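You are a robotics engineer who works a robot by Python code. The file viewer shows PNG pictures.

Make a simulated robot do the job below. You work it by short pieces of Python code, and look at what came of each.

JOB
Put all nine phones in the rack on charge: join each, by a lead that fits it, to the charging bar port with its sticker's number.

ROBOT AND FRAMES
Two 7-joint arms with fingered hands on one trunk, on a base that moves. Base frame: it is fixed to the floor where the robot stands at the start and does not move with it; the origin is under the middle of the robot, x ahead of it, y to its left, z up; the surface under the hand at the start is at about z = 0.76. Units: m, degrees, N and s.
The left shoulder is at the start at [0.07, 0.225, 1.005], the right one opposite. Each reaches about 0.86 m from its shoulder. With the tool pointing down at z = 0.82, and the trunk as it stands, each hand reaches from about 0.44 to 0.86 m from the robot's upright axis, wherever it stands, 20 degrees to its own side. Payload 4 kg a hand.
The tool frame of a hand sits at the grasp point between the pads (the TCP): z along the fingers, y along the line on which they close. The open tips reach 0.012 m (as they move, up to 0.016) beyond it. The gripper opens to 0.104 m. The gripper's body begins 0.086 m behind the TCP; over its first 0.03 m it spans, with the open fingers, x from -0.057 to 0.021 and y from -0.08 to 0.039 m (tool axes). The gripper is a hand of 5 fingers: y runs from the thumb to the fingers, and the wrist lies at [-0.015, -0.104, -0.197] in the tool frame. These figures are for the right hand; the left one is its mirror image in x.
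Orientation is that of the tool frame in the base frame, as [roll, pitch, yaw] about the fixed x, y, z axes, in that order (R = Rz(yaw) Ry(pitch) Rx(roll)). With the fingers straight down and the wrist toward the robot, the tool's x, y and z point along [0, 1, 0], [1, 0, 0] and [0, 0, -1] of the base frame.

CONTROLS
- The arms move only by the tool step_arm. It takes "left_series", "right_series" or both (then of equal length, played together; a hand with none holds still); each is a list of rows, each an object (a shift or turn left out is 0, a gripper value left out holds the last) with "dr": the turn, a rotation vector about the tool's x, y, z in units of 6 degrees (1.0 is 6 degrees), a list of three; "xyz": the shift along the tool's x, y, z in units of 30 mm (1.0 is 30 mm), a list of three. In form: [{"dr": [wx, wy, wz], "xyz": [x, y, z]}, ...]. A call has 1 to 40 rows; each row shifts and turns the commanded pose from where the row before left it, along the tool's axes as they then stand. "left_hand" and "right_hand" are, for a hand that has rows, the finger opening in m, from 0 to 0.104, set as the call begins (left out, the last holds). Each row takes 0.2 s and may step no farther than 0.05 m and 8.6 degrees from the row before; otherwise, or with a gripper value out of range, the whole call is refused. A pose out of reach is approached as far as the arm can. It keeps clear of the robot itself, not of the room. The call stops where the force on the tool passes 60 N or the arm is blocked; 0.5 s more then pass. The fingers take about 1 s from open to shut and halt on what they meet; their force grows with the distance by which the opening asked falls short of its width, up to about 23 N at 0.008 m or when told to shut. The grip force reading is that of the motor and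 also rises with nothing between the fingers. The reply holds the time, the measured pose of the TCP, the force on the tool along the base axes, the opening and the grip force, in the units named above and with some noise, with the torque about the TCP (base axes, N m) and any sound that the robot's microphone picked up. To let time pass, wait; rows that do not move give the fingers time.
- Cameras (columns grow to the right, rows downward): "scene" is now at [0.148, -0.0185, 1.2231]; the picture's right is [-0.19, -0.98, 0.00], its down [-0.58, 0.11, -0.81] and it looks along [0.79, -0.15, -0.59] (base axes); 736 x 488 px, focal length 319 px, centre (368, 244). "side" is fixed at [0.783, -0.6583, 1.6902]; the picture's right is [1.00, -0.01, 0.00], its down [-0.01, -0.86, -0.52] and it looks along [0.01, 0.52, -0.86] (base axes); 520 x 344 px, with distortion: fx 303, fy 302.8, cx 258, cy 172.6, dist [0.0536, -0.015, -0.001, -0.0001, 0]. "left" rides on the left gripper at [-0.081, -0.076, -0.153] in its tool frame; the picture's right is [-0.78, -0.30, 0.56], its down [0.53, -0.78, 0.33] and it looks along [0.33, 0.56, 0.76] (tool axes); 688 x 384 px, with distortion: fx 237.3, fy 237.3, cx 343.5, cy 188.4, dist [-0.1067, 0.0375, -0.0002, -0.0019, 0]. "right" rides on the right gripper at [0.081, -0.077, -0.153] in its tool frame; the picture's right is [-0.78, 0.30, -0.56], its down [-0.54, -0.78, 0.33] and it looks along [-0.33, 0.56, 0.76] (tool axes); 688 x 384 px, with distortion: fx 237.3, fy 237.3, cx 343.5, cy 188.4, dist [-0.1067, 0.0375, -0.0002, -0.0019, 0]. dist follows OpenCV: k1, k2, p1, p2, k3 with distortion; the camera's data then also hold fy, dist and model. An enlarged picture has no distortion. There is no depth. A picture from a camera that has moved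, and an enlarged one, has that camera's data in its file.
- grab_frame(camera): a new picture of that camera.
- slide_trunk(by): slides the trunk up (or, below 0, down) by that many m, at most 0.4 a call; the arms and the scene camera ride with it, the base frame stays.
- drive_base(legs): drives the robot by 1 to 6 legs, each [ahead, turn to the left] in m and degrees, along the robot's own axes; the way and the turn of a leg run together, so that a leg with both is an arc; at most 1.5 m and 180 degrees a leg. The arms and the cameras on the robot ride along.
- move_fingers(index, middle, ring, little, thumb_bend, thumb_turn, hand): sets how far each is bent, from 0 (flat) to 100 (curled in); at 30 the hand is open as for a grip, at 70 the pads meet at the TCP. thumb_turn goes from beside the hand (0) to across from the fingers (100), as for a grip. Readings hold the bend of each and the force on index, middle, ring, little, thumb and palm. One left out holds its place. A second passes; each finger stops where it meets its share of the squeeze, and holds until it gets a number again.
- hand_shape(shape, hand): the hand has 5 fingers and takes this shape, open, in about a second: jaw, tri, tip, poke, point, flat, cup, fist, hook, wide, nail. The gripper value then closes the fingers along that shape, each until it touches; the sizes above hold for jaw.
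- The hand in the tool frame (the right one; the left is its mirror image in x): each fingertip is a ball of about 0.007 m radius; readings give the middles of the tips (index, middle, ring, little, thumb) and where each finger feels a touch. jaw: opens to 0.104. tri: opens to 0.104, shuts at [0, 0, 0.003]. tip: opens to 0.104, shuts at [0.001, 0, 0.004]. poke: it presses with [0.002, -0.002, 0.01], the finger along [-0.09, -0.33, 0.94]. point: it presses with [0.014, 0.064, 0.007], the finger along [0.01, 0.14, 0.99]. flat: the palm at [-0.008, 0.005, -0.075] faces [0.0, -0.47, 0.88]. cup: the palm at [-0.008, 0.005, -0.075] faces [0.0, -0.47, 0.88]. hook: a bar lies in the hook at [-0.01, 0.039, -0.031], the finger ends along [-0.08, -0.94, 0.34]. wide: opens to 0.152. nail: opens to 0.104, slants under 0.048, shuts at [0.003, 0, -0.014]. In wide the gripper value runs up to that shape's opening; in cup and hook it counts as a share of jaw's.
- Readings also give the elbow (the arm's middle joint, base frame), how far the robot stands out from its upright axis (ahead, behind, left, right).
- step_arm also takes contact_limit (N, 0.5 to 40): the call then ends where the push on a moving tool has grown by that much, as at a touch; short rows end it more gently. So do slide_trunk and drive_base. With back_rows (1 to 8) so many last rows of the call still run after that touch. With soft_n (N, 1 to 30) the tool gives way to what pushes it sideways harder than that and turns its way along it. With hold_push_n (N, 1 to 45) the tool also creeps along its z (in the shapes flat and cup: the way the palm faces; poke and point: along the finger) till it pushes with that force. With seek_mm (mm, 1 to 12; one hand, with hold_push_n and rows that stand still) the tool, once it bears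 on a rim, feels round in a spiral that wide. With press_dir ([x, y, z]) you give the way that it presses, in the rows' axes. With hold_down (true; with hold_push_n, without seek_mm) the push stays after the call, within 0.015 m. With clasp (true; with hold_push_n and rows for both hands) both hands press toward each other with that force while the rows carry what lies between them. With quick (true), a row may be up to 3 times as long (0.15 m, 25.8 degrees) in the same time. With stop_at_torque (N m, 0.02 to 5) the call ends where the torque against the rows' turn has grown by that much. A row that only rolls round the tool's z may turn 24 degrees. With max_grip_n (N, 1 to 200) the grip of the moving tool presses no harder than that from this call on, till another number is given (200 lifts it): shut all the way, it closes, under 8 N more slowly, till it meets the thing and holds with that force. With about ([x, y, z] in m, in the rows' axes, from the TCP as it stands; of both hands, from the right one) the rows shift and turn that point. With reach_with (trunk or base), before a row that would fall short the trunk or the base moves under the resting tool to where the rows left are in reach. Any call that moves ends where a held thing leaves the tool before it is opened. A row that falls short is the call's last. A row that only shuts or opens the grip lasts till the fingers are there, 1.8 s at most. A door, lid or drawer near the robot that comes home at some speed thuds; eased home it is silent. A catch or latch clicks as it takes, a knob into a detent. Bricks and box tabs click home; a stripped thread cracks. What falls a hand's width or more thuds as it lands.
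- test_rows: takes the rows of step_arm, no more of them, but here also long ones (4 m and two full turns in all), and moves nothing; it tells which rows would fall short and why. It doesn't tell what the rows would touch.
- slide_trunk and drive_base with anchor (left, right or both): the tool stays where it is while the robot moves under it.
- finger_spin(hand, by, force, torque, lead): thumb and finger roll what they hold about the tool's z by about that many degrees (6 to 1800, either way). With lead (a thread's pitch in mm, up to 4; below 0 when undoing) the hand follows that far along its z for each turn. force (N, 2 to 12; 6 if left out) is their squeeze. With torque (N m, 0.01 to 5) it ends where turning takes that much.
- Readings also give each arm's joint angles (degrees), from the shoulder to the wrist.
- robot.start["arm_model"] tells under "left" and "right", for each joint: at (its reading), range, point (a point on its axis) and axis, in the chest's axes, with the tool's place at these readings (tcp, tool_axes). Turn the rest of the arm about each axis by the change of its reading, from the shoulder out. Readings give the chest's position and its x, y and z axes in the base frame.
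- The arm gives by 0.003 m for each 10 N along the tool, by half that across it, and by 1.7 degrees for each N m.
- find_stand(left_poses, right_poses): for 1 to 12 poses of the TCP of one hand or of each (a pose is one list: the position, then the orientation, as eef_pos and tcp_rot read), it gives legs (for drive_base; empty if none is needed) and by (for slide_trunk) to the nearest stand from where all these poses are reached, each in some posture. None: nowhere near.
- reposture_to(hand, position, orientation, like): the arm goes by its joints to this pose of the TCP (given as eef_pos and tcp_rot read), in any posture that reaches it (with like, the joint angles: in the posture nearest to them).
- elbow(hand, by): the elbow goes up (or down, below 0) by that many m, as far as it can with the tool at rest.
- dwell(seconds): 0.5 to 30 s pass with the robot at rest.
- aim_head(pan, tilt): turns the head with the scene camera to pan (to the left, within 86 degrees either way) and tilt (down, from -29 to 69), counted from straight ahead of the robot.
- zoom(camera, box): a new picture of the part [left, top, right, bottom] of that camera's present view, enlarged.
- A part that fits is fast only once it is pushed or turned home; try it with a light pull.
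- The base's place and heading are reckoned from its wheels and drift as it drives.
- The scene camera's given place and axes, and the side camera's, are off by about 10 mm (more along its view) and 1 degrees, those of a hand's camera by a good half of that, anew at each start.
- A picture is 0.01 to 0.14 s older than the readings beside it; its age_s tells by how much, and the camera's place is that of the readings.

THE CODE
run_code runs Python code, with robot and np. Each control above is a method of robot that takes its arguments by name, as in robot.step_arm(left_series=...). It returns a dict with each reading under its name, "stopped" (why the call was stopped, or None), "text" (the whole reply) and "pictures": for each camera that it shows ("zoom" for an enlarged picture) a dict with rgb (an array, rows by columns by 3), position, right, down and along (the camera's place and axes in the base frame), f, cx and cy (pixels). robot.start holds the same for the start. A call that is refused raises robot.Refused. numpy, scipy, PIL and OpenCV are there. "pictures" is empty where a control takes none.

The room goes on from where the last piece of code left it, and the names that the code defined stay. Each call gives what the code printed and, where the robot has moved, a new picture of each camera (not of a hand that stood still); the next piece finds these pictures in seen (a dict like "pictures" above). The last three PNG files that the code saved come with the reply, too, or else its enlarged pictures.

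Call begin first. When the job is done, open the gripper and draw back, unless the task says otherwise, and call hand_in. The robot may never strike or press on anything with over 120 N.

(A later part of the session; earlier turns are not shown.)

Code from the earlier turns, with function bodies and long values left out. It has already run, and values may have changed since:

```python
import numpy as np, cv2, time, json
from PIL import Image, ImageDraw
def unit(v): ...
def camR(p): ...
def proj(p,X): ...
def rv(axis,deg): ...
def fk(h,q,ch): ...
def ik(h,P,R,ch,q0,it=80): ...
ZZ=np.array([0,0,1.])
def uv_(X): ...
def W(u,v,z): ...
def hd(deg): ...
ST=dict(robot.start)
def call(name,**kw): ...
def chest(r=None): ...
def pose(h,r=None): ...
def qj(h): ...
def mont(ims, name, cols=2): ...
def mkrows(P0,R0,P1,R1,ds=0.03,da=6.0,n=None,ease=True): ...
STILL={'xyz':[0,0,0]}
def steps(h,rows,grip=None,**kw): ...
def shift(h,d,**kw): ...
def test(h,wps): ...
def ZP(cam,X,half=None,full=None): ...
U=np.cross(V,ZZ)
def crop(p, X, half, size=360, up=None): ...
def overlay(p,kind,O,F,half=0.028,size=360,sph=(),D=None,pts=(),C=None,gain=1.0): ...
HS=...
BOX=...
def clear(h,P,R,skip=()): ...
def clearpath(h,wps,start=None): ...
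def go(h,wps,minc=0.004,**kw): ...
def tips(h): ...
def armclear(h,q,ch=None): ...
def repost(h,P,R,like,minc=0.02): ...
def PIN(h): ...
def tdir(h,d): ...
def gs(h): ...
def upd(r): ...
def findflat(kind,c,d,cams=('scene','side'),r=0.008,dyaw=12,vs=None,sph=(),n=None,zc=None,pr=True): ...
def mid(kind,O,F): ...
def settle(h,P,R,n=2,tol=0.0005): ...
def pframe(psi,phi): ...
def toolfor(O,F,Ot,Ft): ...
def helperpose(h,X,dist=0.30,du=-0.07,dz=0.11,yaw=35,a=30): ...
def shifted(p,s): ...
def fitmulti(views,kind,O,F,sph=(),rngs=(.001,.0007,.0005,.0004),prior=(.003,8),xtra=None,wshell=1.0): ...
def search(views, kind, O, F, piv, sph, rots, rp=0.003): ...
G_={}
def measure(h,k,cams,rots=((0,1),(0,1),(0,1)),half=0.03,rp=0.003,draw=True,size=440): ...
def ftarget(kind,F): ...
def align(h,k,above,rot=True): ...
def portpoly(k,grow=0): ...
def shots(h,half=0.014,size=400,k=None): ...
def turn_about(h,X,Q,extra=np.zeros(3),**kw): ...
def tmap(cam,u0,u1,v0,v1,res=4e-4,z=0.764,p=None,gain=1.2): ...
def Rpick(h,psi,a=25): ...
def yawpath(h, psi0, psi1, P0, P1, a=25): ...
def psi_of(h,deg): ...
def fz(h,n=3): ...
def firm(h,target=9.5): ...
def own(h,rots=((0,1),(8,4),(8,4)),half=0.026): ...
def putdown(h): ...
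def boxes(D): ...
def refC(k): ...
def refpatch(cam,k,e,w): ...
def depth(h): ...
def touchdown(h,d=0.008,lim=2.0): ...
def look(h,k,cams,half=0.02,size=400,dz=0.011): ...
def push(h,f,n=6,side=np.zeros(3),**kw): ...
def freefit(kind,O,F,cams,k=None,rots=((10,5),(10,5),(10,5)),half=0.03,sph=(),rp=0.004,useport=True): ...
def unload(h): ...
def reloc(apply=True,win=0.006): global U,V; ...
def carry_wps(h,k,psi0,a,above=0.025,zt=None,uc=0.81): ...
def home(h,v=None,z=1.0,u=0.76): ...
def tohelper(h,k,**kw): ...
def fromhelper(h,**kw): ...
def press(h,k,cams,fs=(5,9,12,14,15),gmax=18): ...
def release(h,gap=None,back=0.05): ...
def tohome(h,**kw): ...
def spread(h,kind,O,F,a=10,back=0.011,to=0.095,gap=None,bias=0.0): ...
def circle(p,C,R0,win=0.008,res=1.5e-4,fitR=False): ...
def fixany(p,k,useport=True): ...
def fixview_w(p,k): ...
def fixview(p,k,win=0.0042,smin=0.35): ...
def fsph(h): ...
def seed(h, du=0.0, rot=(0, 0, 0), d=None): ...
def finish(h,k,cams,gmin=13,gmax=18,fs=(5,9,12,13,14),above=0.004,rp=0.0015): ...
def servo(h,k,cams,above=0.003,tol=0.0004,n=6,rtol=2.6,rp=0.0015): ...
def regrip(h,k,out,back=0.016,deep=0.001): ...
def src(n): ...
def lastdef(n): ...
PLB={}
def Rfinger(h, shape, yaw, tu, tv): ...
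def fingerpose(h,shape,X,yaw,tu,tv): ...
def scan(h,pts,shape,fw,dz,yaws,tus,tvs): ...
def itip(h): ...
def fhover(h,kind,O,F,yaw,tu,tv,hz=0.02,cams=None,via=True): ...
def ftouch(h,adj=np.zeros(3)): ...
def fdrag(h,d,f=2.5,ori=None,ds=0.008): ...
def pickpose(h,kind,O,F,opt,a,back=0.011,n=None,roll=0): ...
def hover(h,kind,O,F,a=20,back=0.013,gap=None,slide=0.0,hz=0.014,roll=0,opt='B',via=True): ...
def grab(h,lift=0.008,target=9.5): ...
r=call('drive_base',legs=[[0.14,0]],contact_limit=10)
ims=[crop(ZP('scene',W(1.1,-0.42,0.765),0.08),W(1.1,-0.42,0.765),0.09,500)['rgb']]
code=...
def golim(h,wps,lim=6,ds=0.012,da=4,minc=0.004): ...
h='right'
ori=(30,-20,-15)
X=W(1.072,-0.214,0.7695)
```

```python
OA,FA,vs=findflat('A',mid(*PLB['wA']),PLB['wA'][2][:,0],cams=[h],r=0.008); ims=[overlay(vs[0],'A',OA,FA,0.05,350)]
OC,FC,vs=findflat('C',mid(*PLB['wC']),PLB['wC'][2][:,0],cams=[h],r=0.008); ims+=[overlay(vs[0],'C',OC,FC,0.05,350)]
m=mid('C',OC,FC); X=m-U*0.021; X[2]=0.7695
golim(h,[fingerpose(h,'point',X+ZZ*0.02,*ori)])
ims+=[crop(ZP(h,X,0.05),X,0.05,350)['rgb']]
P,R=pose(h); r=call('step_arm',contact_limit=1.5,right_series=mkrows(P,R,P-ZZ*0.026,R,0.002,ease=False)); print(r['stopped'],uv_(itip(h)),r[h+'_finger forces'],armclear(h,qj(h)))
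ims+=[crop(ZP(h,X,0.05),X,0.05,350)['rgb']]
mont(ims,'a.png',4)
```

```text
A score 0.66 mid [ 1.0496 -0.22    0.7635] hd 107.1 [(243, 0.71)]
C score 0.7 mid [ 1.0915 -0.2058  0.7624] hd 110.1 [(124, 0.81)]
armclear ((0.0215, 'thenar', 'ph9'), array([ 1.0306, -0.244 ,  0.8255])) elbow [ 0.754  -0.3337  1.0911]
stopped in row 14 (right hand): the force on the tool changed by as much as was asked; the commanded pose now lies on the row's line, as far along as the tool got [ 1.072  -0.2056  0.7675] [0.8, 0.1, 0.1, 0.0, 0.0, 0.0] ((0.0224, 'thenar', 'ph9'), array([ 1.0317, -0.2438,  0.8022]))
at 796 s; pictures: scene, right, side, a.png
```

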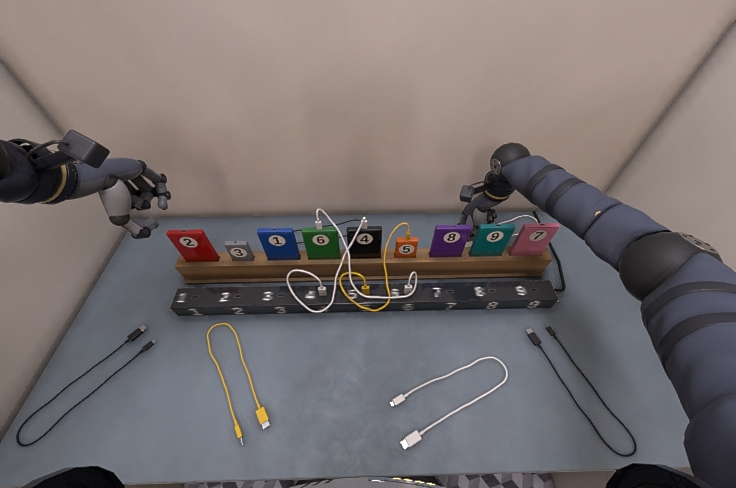

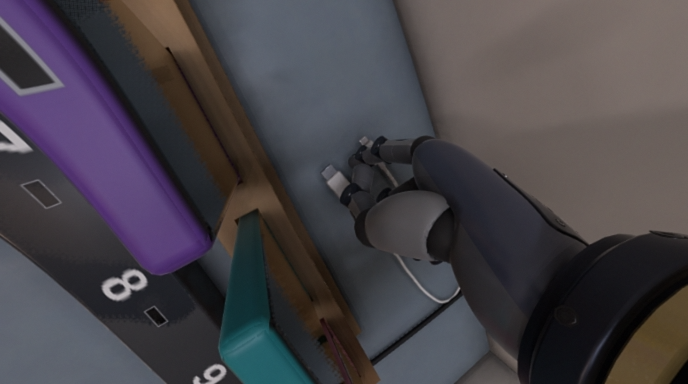

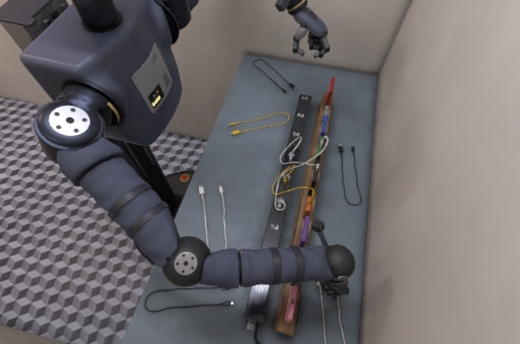

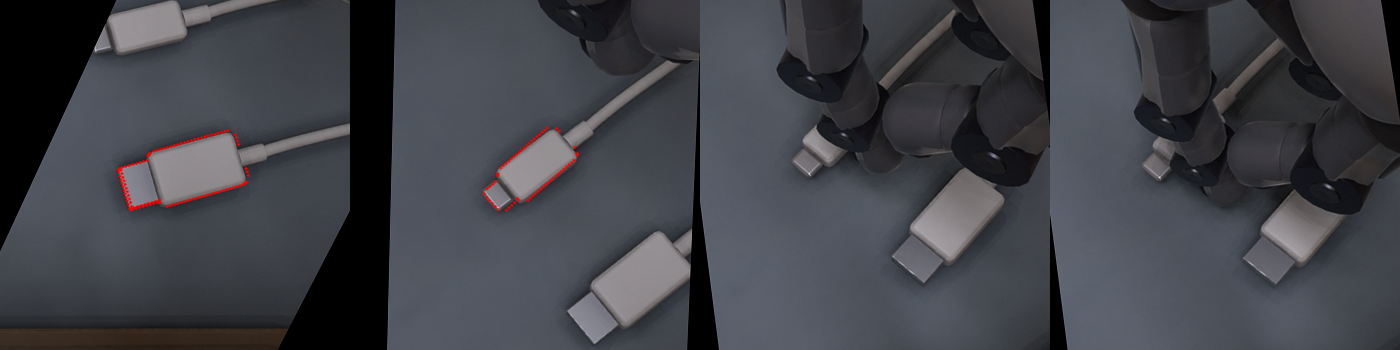

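```python
shift(h,ZZ*0.001)
P,R=pose(h); print(clear(h,P+U*0.038,R))
r=call('step_arm',contact_limit=4,right_series=mkrows(P,R,P+U*0.038,R,0.003,ease=False)); print(r['stopped'],uv_(itip(h)),r[h+'_finger forces'],r[h+'_ft_force'])
shift(h,-U*0.008); shift(h,-U*0.025+ZZ*0.09,ds=0.012)
OC,FC,vs=findflat('C',m+U*0.028,hd(100),cams=[h],r=0.014,dyaw=24); mont([overlay(vs[0],'C',OC,FC,0.06,450)],'a.png',1)
```

```text
(0.0294, 'kn_l', 'wallB')
None [ 1.1109 -0.2057  0.7691] [0.1, 0.1, 0.0, 0.1, 0.0, 0.1] [0.7, -0.5, 0.1]
C score 0.72 mid [ 1.1255 -0.201   0.7624] hd 88.5 [(123, 0.85)]
at 802 s; pictures: scene, right, side, a.png
```

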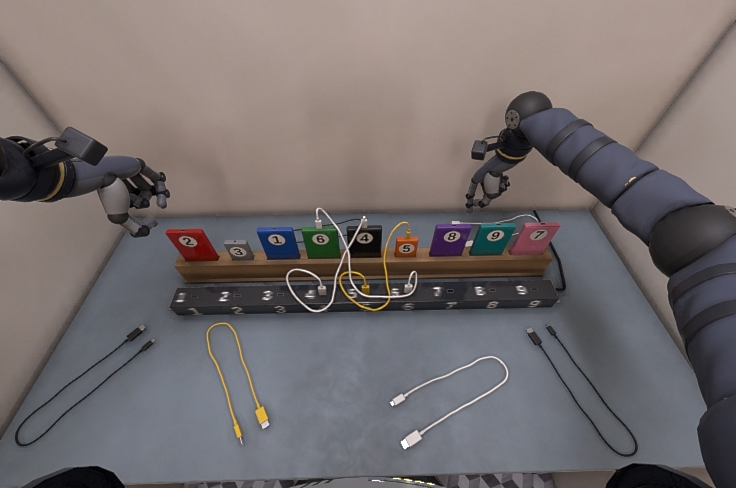

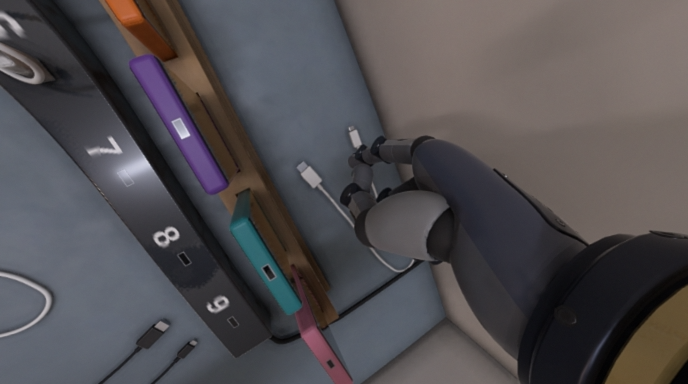

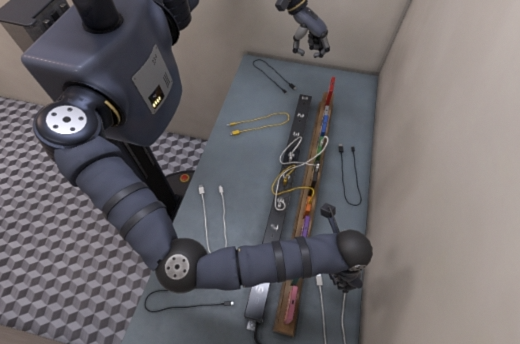

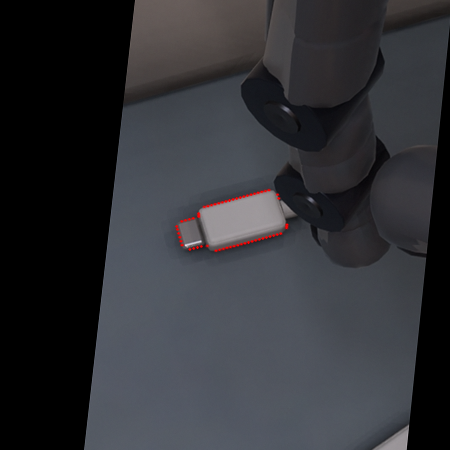

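```python
def ray(p,x,y): return unit(camR(p)@np.array([(x-p['cx'])/p['f'],(y-p['cy'])/p['f'],1]))
ims=[]; vs=[]
for c,X in [('right',W(1.19,-0.6,0.85)),('scene',W(1.19,-0.6,0.85)),('left',W(1.19,0.7,0.85)),('scene',W(1.19,0.7,0.85)),('side',W(1.19,0.7,0.85))]:
    p=ZP(c,X,0.12)
    if p is None: print(c,'none'); continue
    q=crop(p,X,0.13,400); im=np.clip(q['rgb']*1.2,0,255).astype(np.uint8).copy()
    for u in (1.16,1.18,1.2,1.22):
        for z in np.arange(0.78,0.95,0.03):
            x,y=proj(q,W(u,-0.6 if uv_(X)[1]<0 else 0.7,z)); cv2.circle(im,(int(x),int(y)),1,(255,0,0) if u!=1.2 else (0,255,0),-1)
    ims.append(im)
mont(ims,'a.png',3)
for roll in (0,2,4,6):
    for a in (0,5,10):
        P,R=pickpose(h,'C',OC,FC,'B',a,0.012,roll=roll); q,e=ik(h,P,R,chest(),qj(h))
        BW=BOX.pop('wallB'); c1=armclear(h,q)[0]; BOX['wallB']=BW
        print(roll,a,c1,clear(h,P,R),round(e,4),np.round(q))
```

```text
0 0 (0.0113, 'wrist', 'ph9') (0.0104, 'pip_i', 'wallB') 0.0001 [ 57.  28. -68.  56.  42. -46.  35.]
0 5 (0.0093, 'wrist', 'ph9') (0.0093, 'wrist', 'ph9') 0.0 [ 55.  29. -65.  55.  48. -43.  31.]
0 10 (0.0062, 'wrist', 'ph9') (0.0062, 'wrist', 'ph9') 0.0 [ 54.  30. -62.  53.  54. -40.  26.]
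2 0 (0.0187, 'wrist', 'ph9') (0.0091, 'pip_i', 'wallB') 0.0 [ 58.  27. -68.  53.  45. -47.  33.]
2 5 (0.0168, 'wrist', 'ph9') (0.0092, 'pip_i', 'wallB') 0.0001 [ 57.  28. -65.  53.  50. -44.  29.]
2 10 (0.0137, 'wrist', 'ph9') (0.0093, 'pip_i', 'wallB') 0.0001 [ 55.  29. -62.  51.  57. -42.  24.]
4 0 (0.0244, 'forearm0.8', 'ph9') (0.0079, 'pip_i', 'wallB') 0.0 [ 59.  26. -68.  51.  48. -48.  30.]
4 5 (0.0221, 'forearm0.8', 'ph9') (0.008, 'pip_i', 'wallB') 0.0 [ 58.  27. -65.  50.  53. -46.  27.]
4 10 (0.0185, 'forearm0.8', 'ph9') (0.0081, 'pip_i', 'wallB') 0.0 [ 57.  28. -62.  49.  59. -44.  22.]
6 0 (0.0278, 'forearm0.8', 'ph9') (0.0067, 'pip_i', 'wallB') 0.0 [ 60.  25. -68.  48.  50. -50.  28.]
6 5 (0.0256, 'forearm0.8', 'ph9') (0.0068, 'pip_i', 'wallB') 0.0 [ 59.  26. -65.  47.  55. -48.  24.]
6 10 (0.022, 'forearm0.8', 'ph9') (0.0068, 'pip_i', 'wallB') 0.0 [ 58.  27. -62.  46.  60. -46.  20.]
at 802 s; pictures: a.png
```

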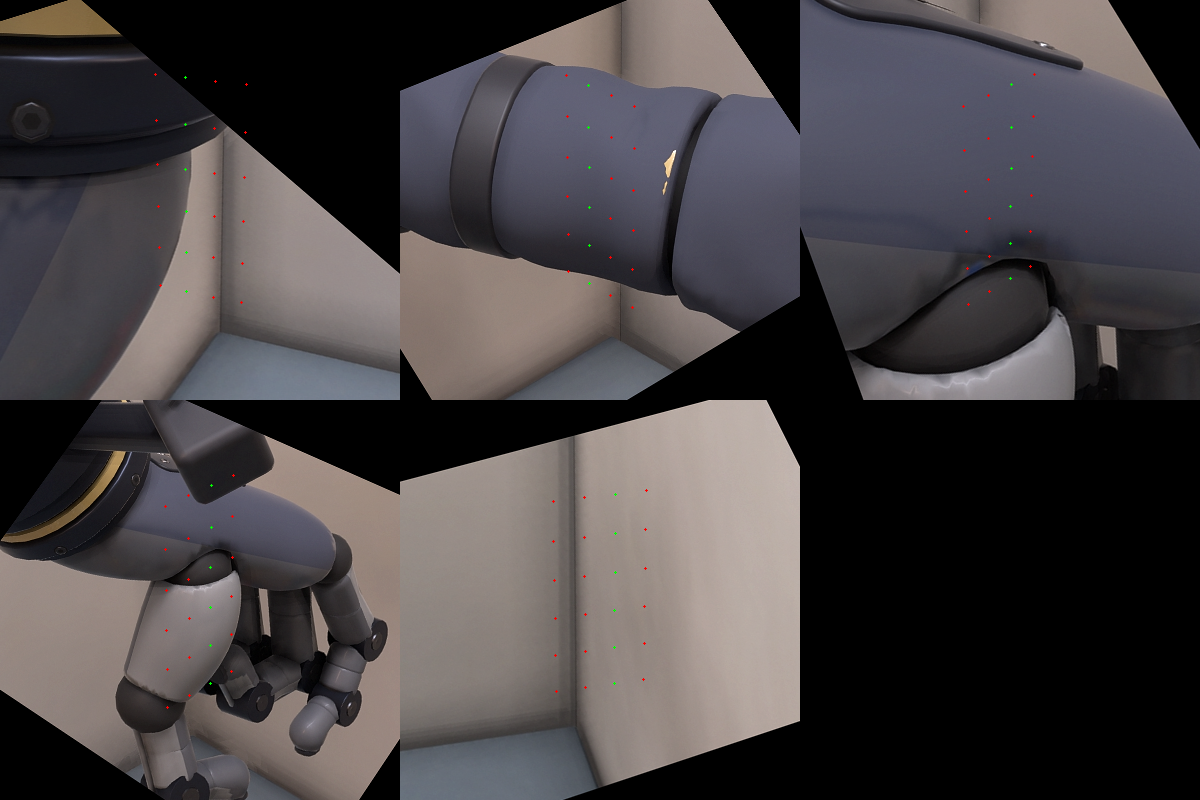

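```python
BOX['wallB']=((1.172,-2,0),(3,2,3)); BOX['wallR']=((-2,-2,0),(3,-0.582,3)); BOX['wallL']=((-2,0.68,0),(3,2,3))
HS['tip_p']=((0.014,0.05,-0.025),0.012)
o=scan(h,[W(1.1435,-0.205,0.7695),W(1.125,-0.205,0.7695)],'point',0,0,(0,15,30,45),(-20,-15,-10,-5,0,5),(-15,0,15)); HS.pop('tip_p')
[print('  ',x) for x in o[:6]]
```

```text
(0.0224, 15, -5, 0, 50, ('thenar', 'rack'), [57.0, 35.0, -65.0, 59.0, 64.0, -56.0, 5.0])
   (0.0213, 0, -10, 15, 43, ('tip_p', 'wallB'), [56.0, 34.0, -60.0, 54.0, 72.0, -59.0, 12.0])
   (0.0211, 0, -10, 0, 50, ('tip_p', 'wallB'), [60.0, 32.0, -68.0, 59.0, 57.0, -64.0, 26.0])
   (0.0211, 15, -10, -15, 47, ('tip_p', 'wallB'), [64.0, 29.0, -74.0, 57.0, 53.0, -67.0, 14.0])
   (0.0211, 15, -10, 15, 30, ('tip_p', 'wallB'), [56.0, 31.0, -56.0, 43.0, 82.0, -59.0, -15.0])
   (0.021, 15, -10, 0, 42, ('tip_p', 'wallB'), [60.0, 32.0, -65.0, 52.0, 67.0, -61.0, 1.0])
at 802 s; pictures: none, as the robot has not moved
```

```python
code='''
def nudge(h,X,d,ori,up=0.09,back=0.006):
    X=X.copy(); X[2]=0.7695; z0=max(itip(h)[2]-X[2],0.03)
    go(h,[fingerpose(h,'point',X+ZZ*z0,*ori)],ds=0.015,da=4)
    golim(h,[fingerpose(h,'point',X+ZZ*0.012,*ori)])
    P,R=pose(h); r=call('step_arm',contact_limit=1.5,**{h+'_series':mkrows(P,R,P-ZZ*0.018,R,0.002,ease=False)}); t=itip(h); print('down',bool(r['stopped']),uv_(t),r[h+'_finger forces'])
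    ims=[crop(ZP(h,X,0.05),X,0.05,350)['rgb']]
    if t[2]>0.7715: print('HIGH'); shift(h,ZZ*0.03); return ims
    shift(h,ZZ*0.001); P,R=pose(h); dd=X+d-t; dd[2]=0
    r=call('step_arm',contact_limit=4,**{h+'_series':mkrows(P,R,P+dd,R,0.003,ease=False)}); print('pushed',r['stopped'],uv_(itip(h)))
    shift(h,-unit(d)*back); shift(h,ZZ*up-U*0.015,ds=0.012)
    return ims
'''
open('lib41.py','a').write(code); exec(code)
ims=nudge(h,W(1.1445,-0.204,0),-U*0.0155,(15,-7,0))
OC,FC,vs=findflat('C',W(1.117,-0.202,0),hd(95),cams=[h,'side'],r=0.012,dyaw=20); mont(ims+[overlay(p,'C',OC,FC,0.05,350) for p in vs],'a.png',3)
```

```text
armclear ((0.0277, 'kn_l', 'wallB'), array([ 1.0873, -0.2331,  0.7977])) elbow [ 0.7452 -0.3286  1.0616]
down True [ 1.1447 -0.2021  0.7663] [0.7, 0.0, 0.0, 0.0, 0.0, 0.0]
pushed None [ 1.1298 -0.2043  0.768 ]
C score 0.36 mid [ 1.1149 -0.2013  0.7588] hd 95.8 [(123, 0.82), (138, 0.14)]
at 815 s; pictures: scene, right, side, a.png
```

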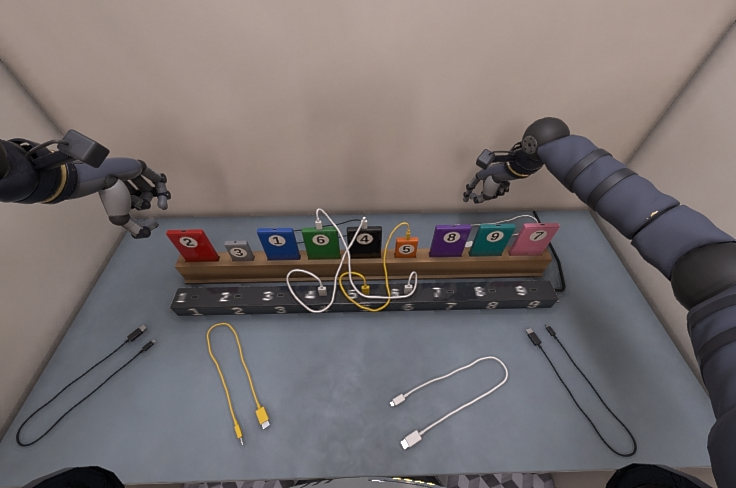

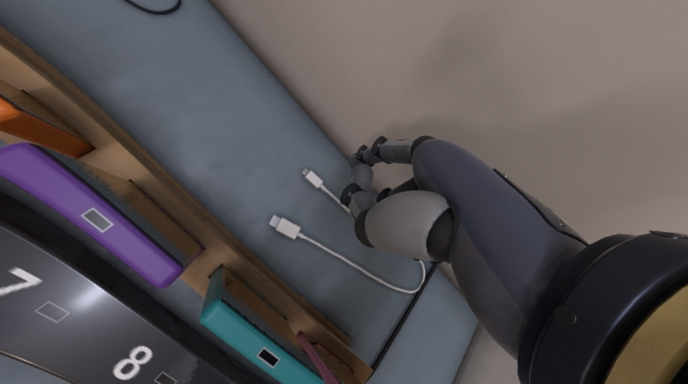

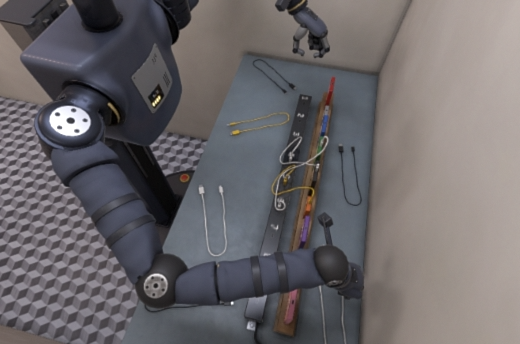

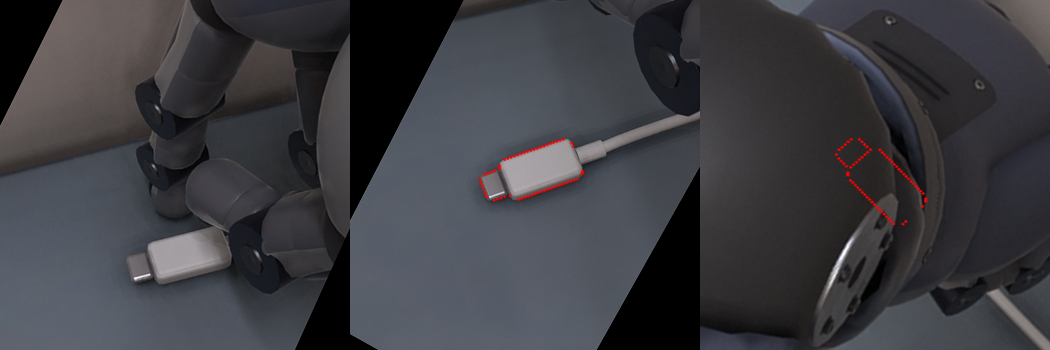

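```python
OC,FC,vs=findflat('C',W(1.115,-0.2015,0),hd(96),cams=[h],r=0.006,dyaw=8)
for roll in (2,3,4,5):
    P,R=pickpose(h,'C',OC,FC,'B',0,0.013,roll=roll); q,e=ik(h,P,R,chest(),qj(h))
    BW=BOX.pop('wallB'); c1=armclear(h,q)[0]; BOX['wallB']=BW
    print(roll,c1,clear(h,P,R),round(e,4),np.round(q))
P,R=pickpose(h,'C',OC,FC,'B',0,0.013,roll=3.5)
go(h,[(pose(h)[0]+ZZ*0.09-U*0.02,pose(h)[1]),(P+ZZ*0.22-U*0.05,R)],ds=0.02)
call('hand_shape',shape='nail',hand=h); steps(h,[STILL]*4,grip=0.0196)
lift=[(P+ZZ*0.22-U*0.02,Rpick(h,92,10)),(W(1.08,-0.24,1.2),Rpick(h,80,45)),(W(1.07,-0.24,1.46),Rpick(h,70,65)),(W(0.81,-0.24,1.46),Rpick(h,80,65)),(W(0.81,-0.24,1.27),Rpick(h,90,55)),(W(0.80,0.0,1.0),Rpick(h,90,35)),(W(0.80,0.21,0.78),Rpick(h,90,0))]
print(test(h,[(P,R)]+lift))
```

```text
C score 0.69 mid [ 1.1135 -0.2011  0.7624] hd 95.7 [(123, 0.8)]
2 (0.0131, 'wrist', 'ph9') (0.0132, 'wrist', 'ph9') 0.0001 [ 55.  30. -64.  57.  48. -46.  23.]
3 (0.0167, 'wrist', 'ph9') (0.0129, 'pip_i', 'wallB') 0.0001 [ 55.  29. -64.  56.  49. -47.  22.]
4 (0.0202, 'wrist', 'ph9') (0.0123, 'pip_i', 'wallB') 0.0002 [ 56.  29. -64.  55.  50. -48.  21.]
5 (0.0238, 'wrist', 'ph9') (0.0117, 'pip_i', 'wallB') 0.0002 [ 56.  28. -64.  54.  51. -49.  20.]
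right hand would fall short: row 20, 21, 22, 23, 24, 25 (row 20: joint 4 at its end (1 is at the shoulder); short by 0.068 m and 3.0 degrees; another posture of the arm reaches the last pose; with reach_with the robot looks for a place from which the rows are in reach)
right fingertips at the last pose, as now bent (base frame): [[0.845, 0.006, 0.794], [0.822, 0.0, 0.828], [0.815, -0.015, 0.836], [0.811, -0.027, 0.843], [0.811, 0.014, 0.796]]
at 821 s; pictures: scene, right, side, 1951_zoom.png
```

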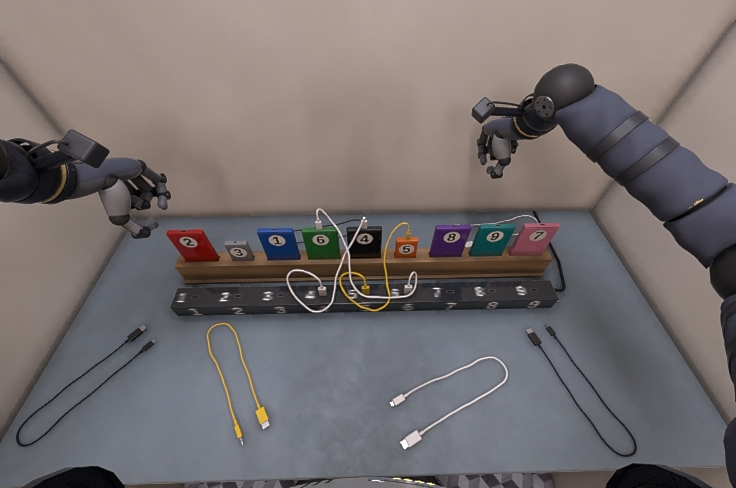

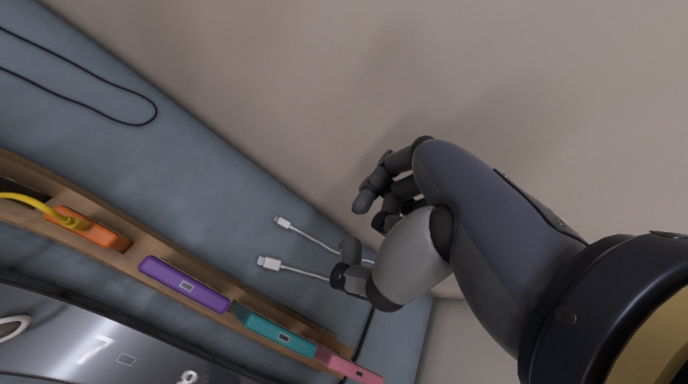

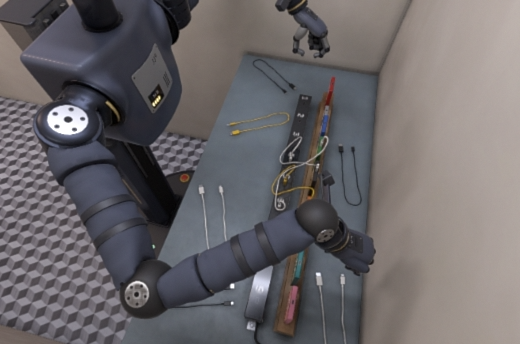

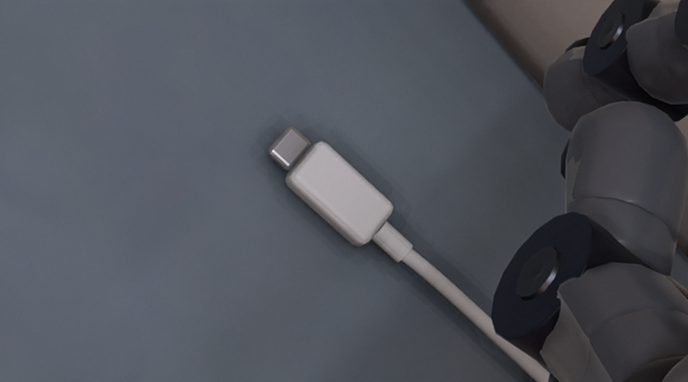

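```python
lift=[(P+ZZ*0.22-U*0.02,Rpick(h,92,10)),(W(1.08,-0.24,1.2),Rpick(h,85,40)),(W(1.06,-0.24,1.46),Rpick(h,85,55)),(W(0.81,-0.24,1.46),Rpick(h,105,45)),(W(0.81,-0.24,1.27),Rpick(h,105,35)),(W(0.80,0.0,1.0),Rpick(h,100,30)),(W(0.80,0.21,0.78),Rpick(h,90,0))]
print(test(h,[(P,R)]+lift))
go(h,[(P+ZZ*0.14-U*0.008,R),(P+ZZ*0.06-U*0.004,R)],ds=0.015); print(armclear(h,qj(h)),uv_(ST[h+'_elbow']))
golim(h,[(P+ZZ*0.014,R)],lim=3,ds=0.004)
OC,FC,vs=findflat('C',mid('C',OC,FC),FC[:,0],cams=[h],r=0.004,dyaw=8,sph=fsph(h))
G_[h]=dict(kind='C',Ow=OC,Fw=FC,a=0,back=0.014,slide=0,roll=3,opt='B')
Xw=pose(h)[0]+pose(h)[1]@np.array([-0.015,-0.104,-0.17])
mont([overlay(vs[0],'C',OC,FC,0.035,400,pts=tips(h)[[0,4]]),crop(ZP('scene',Xw,0.1),Xw,0.11,400)['rgb'],crop(ZP('side',OC+ZZ*0.04,0.08),OC+ZZ*0.04,0.09,400)['rgb']],'a.png',3)
```

```text
every row is in reach
right fingertips at the last pose, as now bent (base frame): [[0.845, 0.006, 0.794], [0.822, 0.0, 0.828], [0.815, -0.015, 0.836], [0.811, -0.026, 0.843], [0.811, 0.014, 0.796]]
((0.0143, 'pip_i', 'wallB'), array([ 1.1123, -0.2044,  0.8319])) [ 0.733  -0.3409  1.0606]
armclear ((0.0122, 'pip_i', 'wallB'), array([ 1.1144, -0.2037,  0.7854])) elbow [ 0.7339 -0.3278  1.043 ]
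C score 0.66 mid [ 1.1132 -0.1998  0.7624] hd 95.4 [(124, 0.98)]
at 827 s; pictures: scene, right, side, a.png
```

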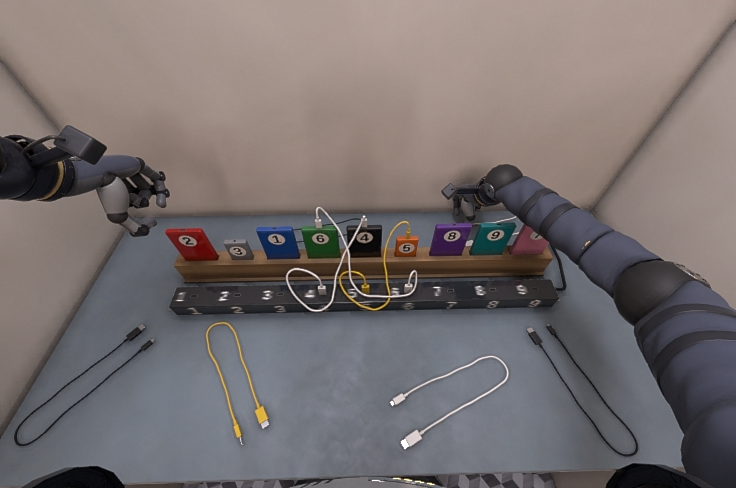

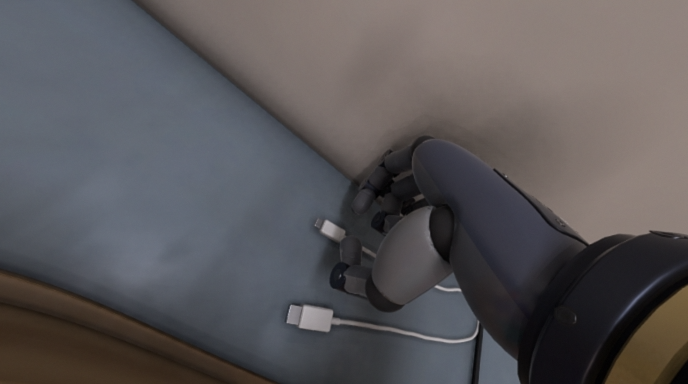

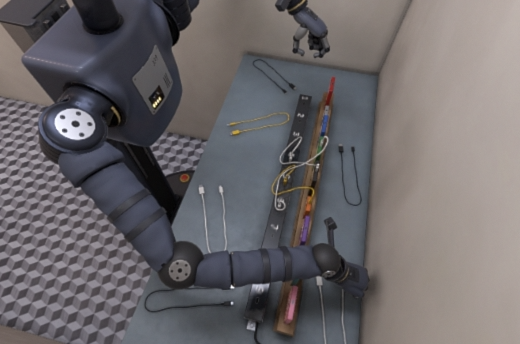

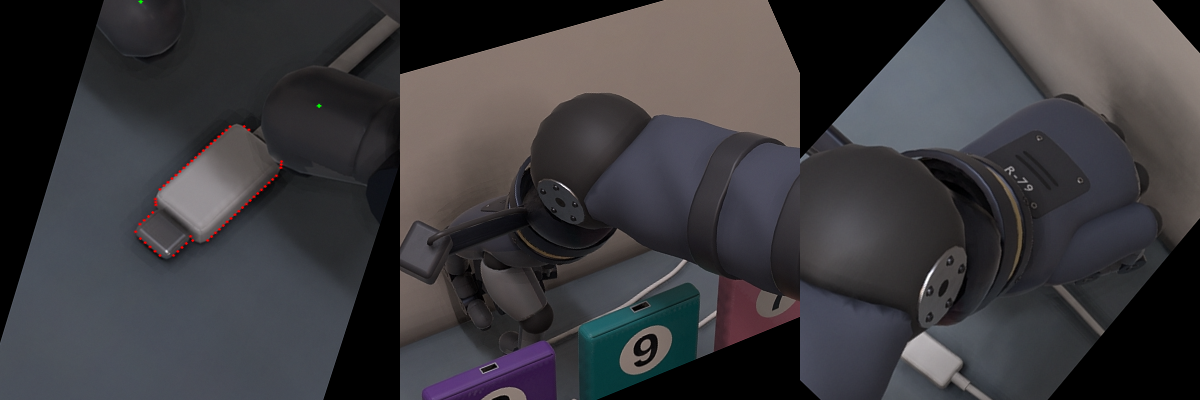

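```python
code='''
def fore(h,dz=0):
    P,R,pts,_=fk(h,qj(h),chest()); best=(9,)
    for s in np.linspace(0.4,1,31):
        X=uv_(pts[3]+(pts[5]-pts[3])*s)+np.array([0,0,dz*s]); r=0.058-0.02*s
        for b,(lo,hi) in BOX.items():
            qq=np.maximum(np.array(lo)-X,X-np.array(hi)); d=np.linalg.norm(np.maximum(qq,0))+min(qq.max(),0)-r
            if d<best[0]: best=(round(float(d),4),round(s,2),b)
    return best
'''
open('lib41.py','a').write(code); exec(code)
print(fore(h,-0.016))
r=call('elbow',hand=h,by=0.04); print(r['stopped'],uv_(ST[h+'_elbow']),fore(h,-0.016),np.round(qj(h)))
if fore(h,-0.016)[0]>0.008:
    OC,FC,vs=findflat('C',mid('C',OC,FC),FC[:,0],cams=[h],r=0.004,dyaw=8,sph=fsph(h)); G_[h].update(Ow=OC,Fw=FC)
    ims=grab(h,target=7); mont(ims,'a.png',2)
```

```text
(0.0243, np.float64(0.9), 'ph9')
None [ 0.749  -0.3359  1.0815] (0.0293, np.float64(0.92), 'ph9') [ 65.  32. -83.  58.  60. -42.  29.]
C score 0.67 mid [ 1.1131 -0.1997  0.7624] hd 95.5 [(124, 0.98)]
touch True tip z [0.7674 0.7706] [0.0, 0.1, 0.0, 0.1, 0.1, 0.1] F [-0.3, 0.4, -0.7]
gap 0.0079 motor 4.9 ff [5.0, 0.0, 0.0, 0.0, 5.9] tips [0.0033, 0.0103, -0.0139] [0.0023, -0.014, -0.0146] touch ([0.0007, 0.0049, -0.0091], [0.003, -0.0084, -0.0118]) F [-1.9, -0.1, 2.9] z 0.7547
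gap 0.0076 motor 4.9 ff [3.7, 0.0, 0.0, 0.0, 3.5] tips [0.0033, 0.0103, -0.0139] [0.0023, -0.014, -0.0146] touch ([0.0001, 0.0042, -0.009], [0.0033, -0.0076, -0.0108]) F [-0.5, -0.4, -0.6] z 0.7602
max_grip 7.1 gap 0.0066 motor 7.7 ff [5.8, 0.1, 0.0, 0.1, 5.7] tips [0.0043, 0.01, -0.0128] [0.0023, -0.014, -0.0146] touch ([0.001, 0.0048, -0.0082], [0.0016, -0.0085, -0.0093]) F [0.5, -1.1, -0.4] z 0.7604
own [(95, 0.93)] pinch [-14.6  -2.6   7.6] tilt a 2.4 skew -1.0 roll -0.1
at 836 s; pictures: scene, right, side, a.png
```

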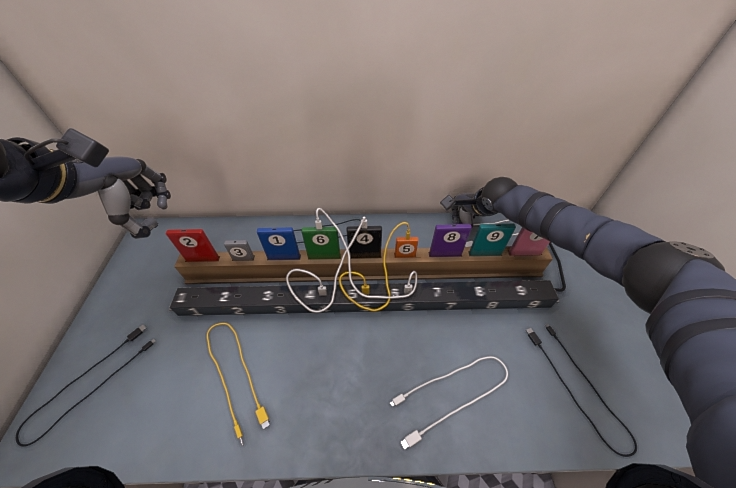

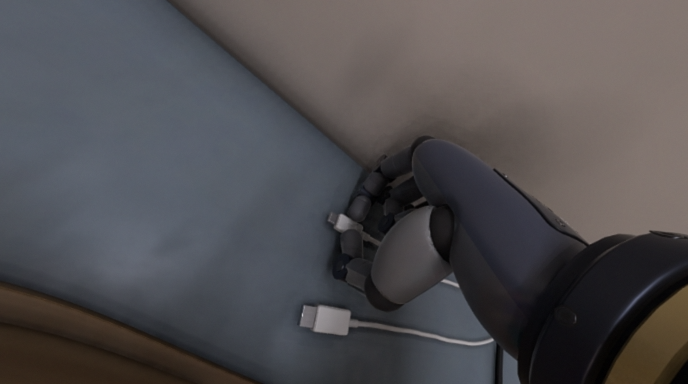

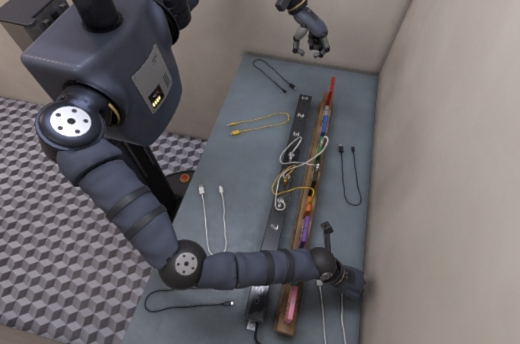

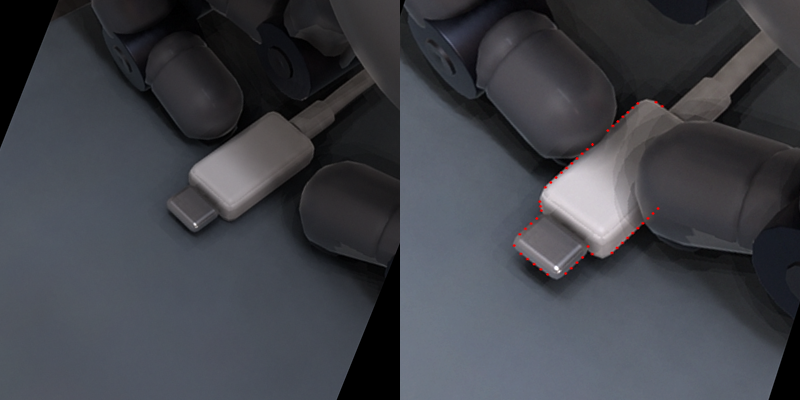

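```python
ims=[]
for i in range(5):
    call('dwell',seconds=5); gs(h)
    if i%2==0: ims+=own(h)
mont(ims,'a.png',3)
```

```text
gap 0.0065 motor 6.8 ff [6.1, 0.0, 0.0, 0.0, 6.1] tips [0.0043, 0.01, -0.0128] [0.0023, -0.014, -0.0146] touch ([0.0006, 0.0042, -0.0083], [0.0021, -0.0092, -0.01]) F [-0.9, -0.2, -0.6] z 0.7603
own [(98, 0.97)] pinch [-14.6  -2.8   7.6] tilt a 2.7 skew -0.9 roll 0.5
gap 0.0065 motor 6.5 ff [6.2, 0.0, 0.1, 0.0, 6.0] tips [0.0043, 0.01, -0.0128] [0.0023, -0.014, -0.0146] touch ([0.0011, 0.0035, -0.0082], [0.0022, -0.0082, -0.0103]) F [0.9, 0.0, 0.4] z 0.7603
gap 0.0057 motor 6.9 ff [6.0, 0.1, 0.1, 0.0, 6.7] tips [0.0034, 0.0085, -0.0139] [0.0044, -0.0137, -0.0141] touch ([-0.0003, 0.0025, -0.0081], [0.0005, -0.009, -0.0063]) F [0.2, 0.9, -0.8] z 0.7603
own [(93, 0.98)] pinch [-16.6  -3.8   8.5] tilt a 15.0 skew 3.5 roll 3.4
gap 0.0053 motor 7.1 ff [6.0, 0.1, 0.1, 0.1, 6.4] tips [0.0038, 0.0082, -0.0146] [0.0031, -0.0134, -0.0148] touch ([0.0, 0.0049, -0.0081], [-0.0016, -0.0085, -0.0071]) F [0.0, 0.6, -0.6] z 0.7603
gap 0.0053 motor 7.1 ff [6.0, 0.0, 0.0, 0.0, 6.4] tips [0.0038, 0.0082, -0.0146] [0.0031, -0.0134, -0.0148] touch ([0.0007, 0.0038, -0.008], [-0.0012, -0.0084, -0.007]) F [-0.4, 0.3, 0.0] z 0.7603
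own [(94, 0.97)] pinch [-16.2  -3.2   8.6] tilt a 15.5 skew 0.1 roll 2.7
at 861 s; pictures: scene, side, a.png
```

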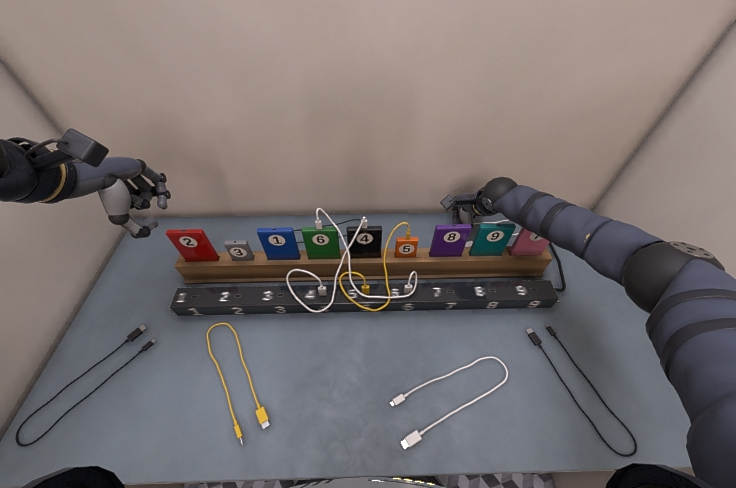

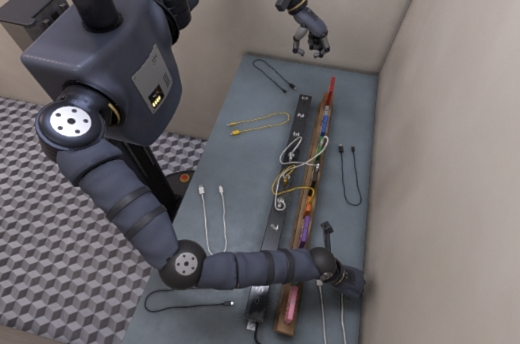

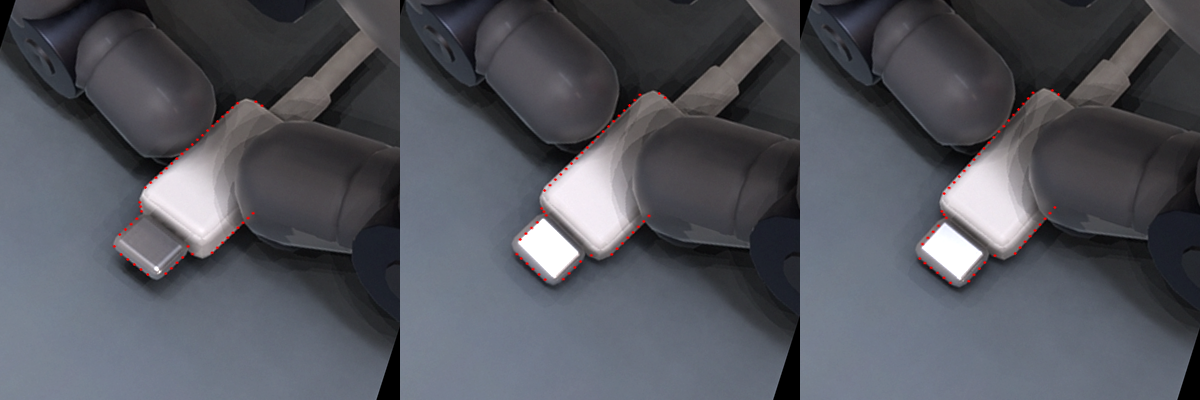

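```python
P,R=pose(h)
go(h,[(P+ZZ*0.03-U*0.003,R)],ds=0.008); gs(h); ims=own(h)
go(h,[(P+ZZ*0.06-U*0.008,rv(R[:,1],0)@Rpick(h,94,8))],ds=0.008,da=3); gs(h)
call('dwell',seconds=8); gs(h); ims+=own(h)
mont(ims,'a.png',2)
```

```text
gap 0.0053 motor 7.4 ff [6.0, 0.1, 0.0, 0.0, 6.4] tips [0.0038, 0.0082, -0.0146] [0.0031, -0.0134, -0.0148] touch ([0.0, 0.0032, -0.0081], [-0.0008, -0.0081, -0.0074]) F [0.3, -0.3, 0.2] z 0.7904
own [(95, 0.85)] pinch [-16.   -3.3   8.4] tilt a 16.0 skew 0.1 roll 2.0
gap 0.004 motor 7.2 ff [6.4, 0.0, 0.0, 0.0, 5.8] tips [0.0026, 0.0097, -0.0126] [0.0027, -0.0117, -0.0164] touch ([-0.0002, 0.0051, -0.007], [-0.0014, -0.0071, -0.0078]) F [-0.5, 0.0, 0.6] z 0.8201
gap 0.0053 motor 7.4 ff [6.2, 0.0, 0.1, 0.0, 6.0] tips [0.0026, 0.0087, -0.0125] [0.0021, -0.0134, -0.0148] touch ([0.0008, 0.0041, -0.0083], [-0.0009, -0.0078, -0.0076]) F [0.0, -0.5, -0.5] z 0.8199
own [(77, 0.91)] pinch [-13.8  -2.1   8.5] tilt a 6.0 skew -4.6 roll 1.8
at 872 s; pictures: scene, right, side, a.png
```

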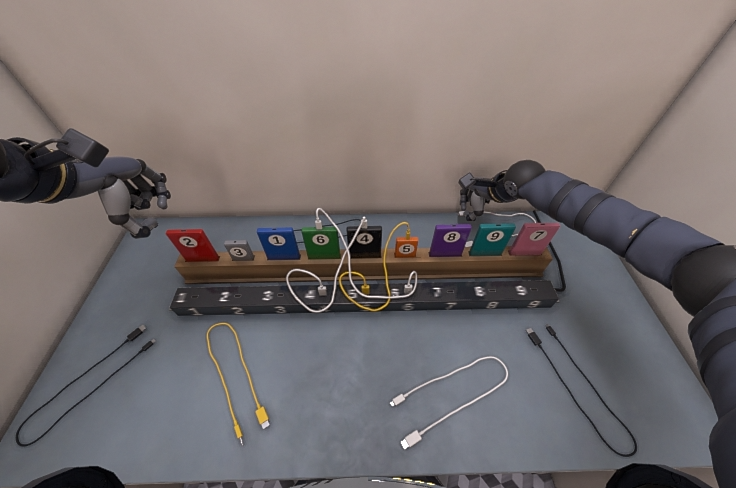

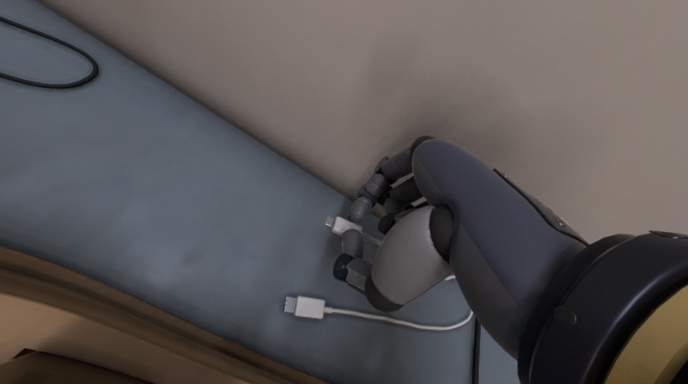

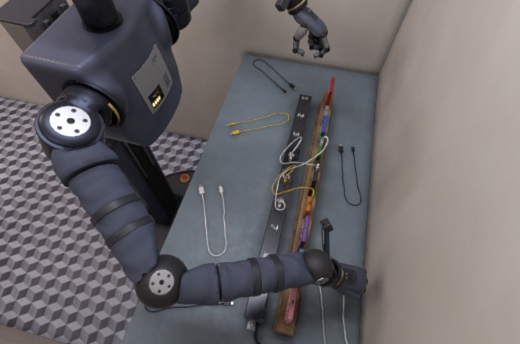

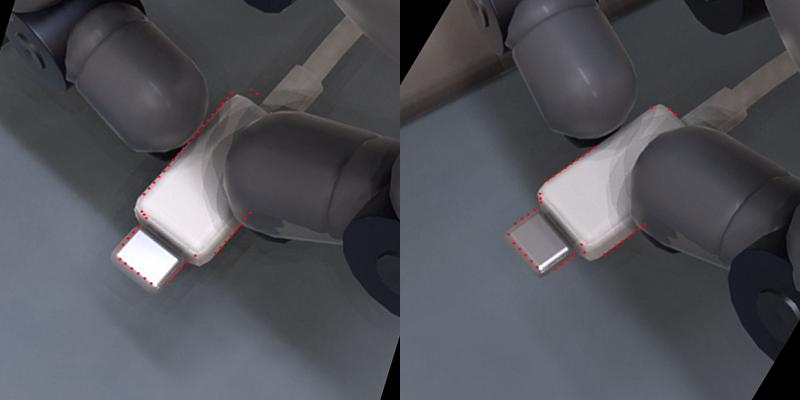

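```python
go(h,[(W(1.095,-0.225,0.93),Rpick(h,92,25)),(W(1.09,-0.24,1.05),Rpick(h,88,45))],ds=0.015,da=4); gs(h); ims=own(h)
go(h,[(W(1.085,-0.25,1.30),Rpick(h,85,60))],ds=0.018,da=4); gs(h); ims+=own(h)
mont(ims,'a.png',2)
```

```text
gap 0.0051 motor 7.1 ff [5.6, 0.1, 0.0, 0.0, 5.7] tips [0.0042, 0.0081, -0.013] [0.0025, -0.0133, -0.0153] touch ([-0.0012, 0.0041, -0.0081], [-0.0016, -0.0081, -0.0069]) F [0.6, 0.2, 0.0] z 1.0498
own [(94, 0.82)] pinch [-15.5  -3.4  10.5] tilt a 8.8 skew -5.4 roll 3.5
gap 0.0051 motor 7.2 ff [5.9, 0.0, 0.1, 0.0, 6.0] tips [0.0042, 0.0081, -0.013] [0.0025, -0.0133, -0.0153] touch ([-0.0011, 0.0039, -0.0077], [-0.0008, -0.0084, -0.0071]) F [0.1, -0.2, -0.8] z 1.3017
own [(90, 0.78)] pinch [-12.9  -3.3   9.1] tilt a 13.3 skew -0.3 roll 2.8
at 881 s; pictures: scene, right, side, a.png
```

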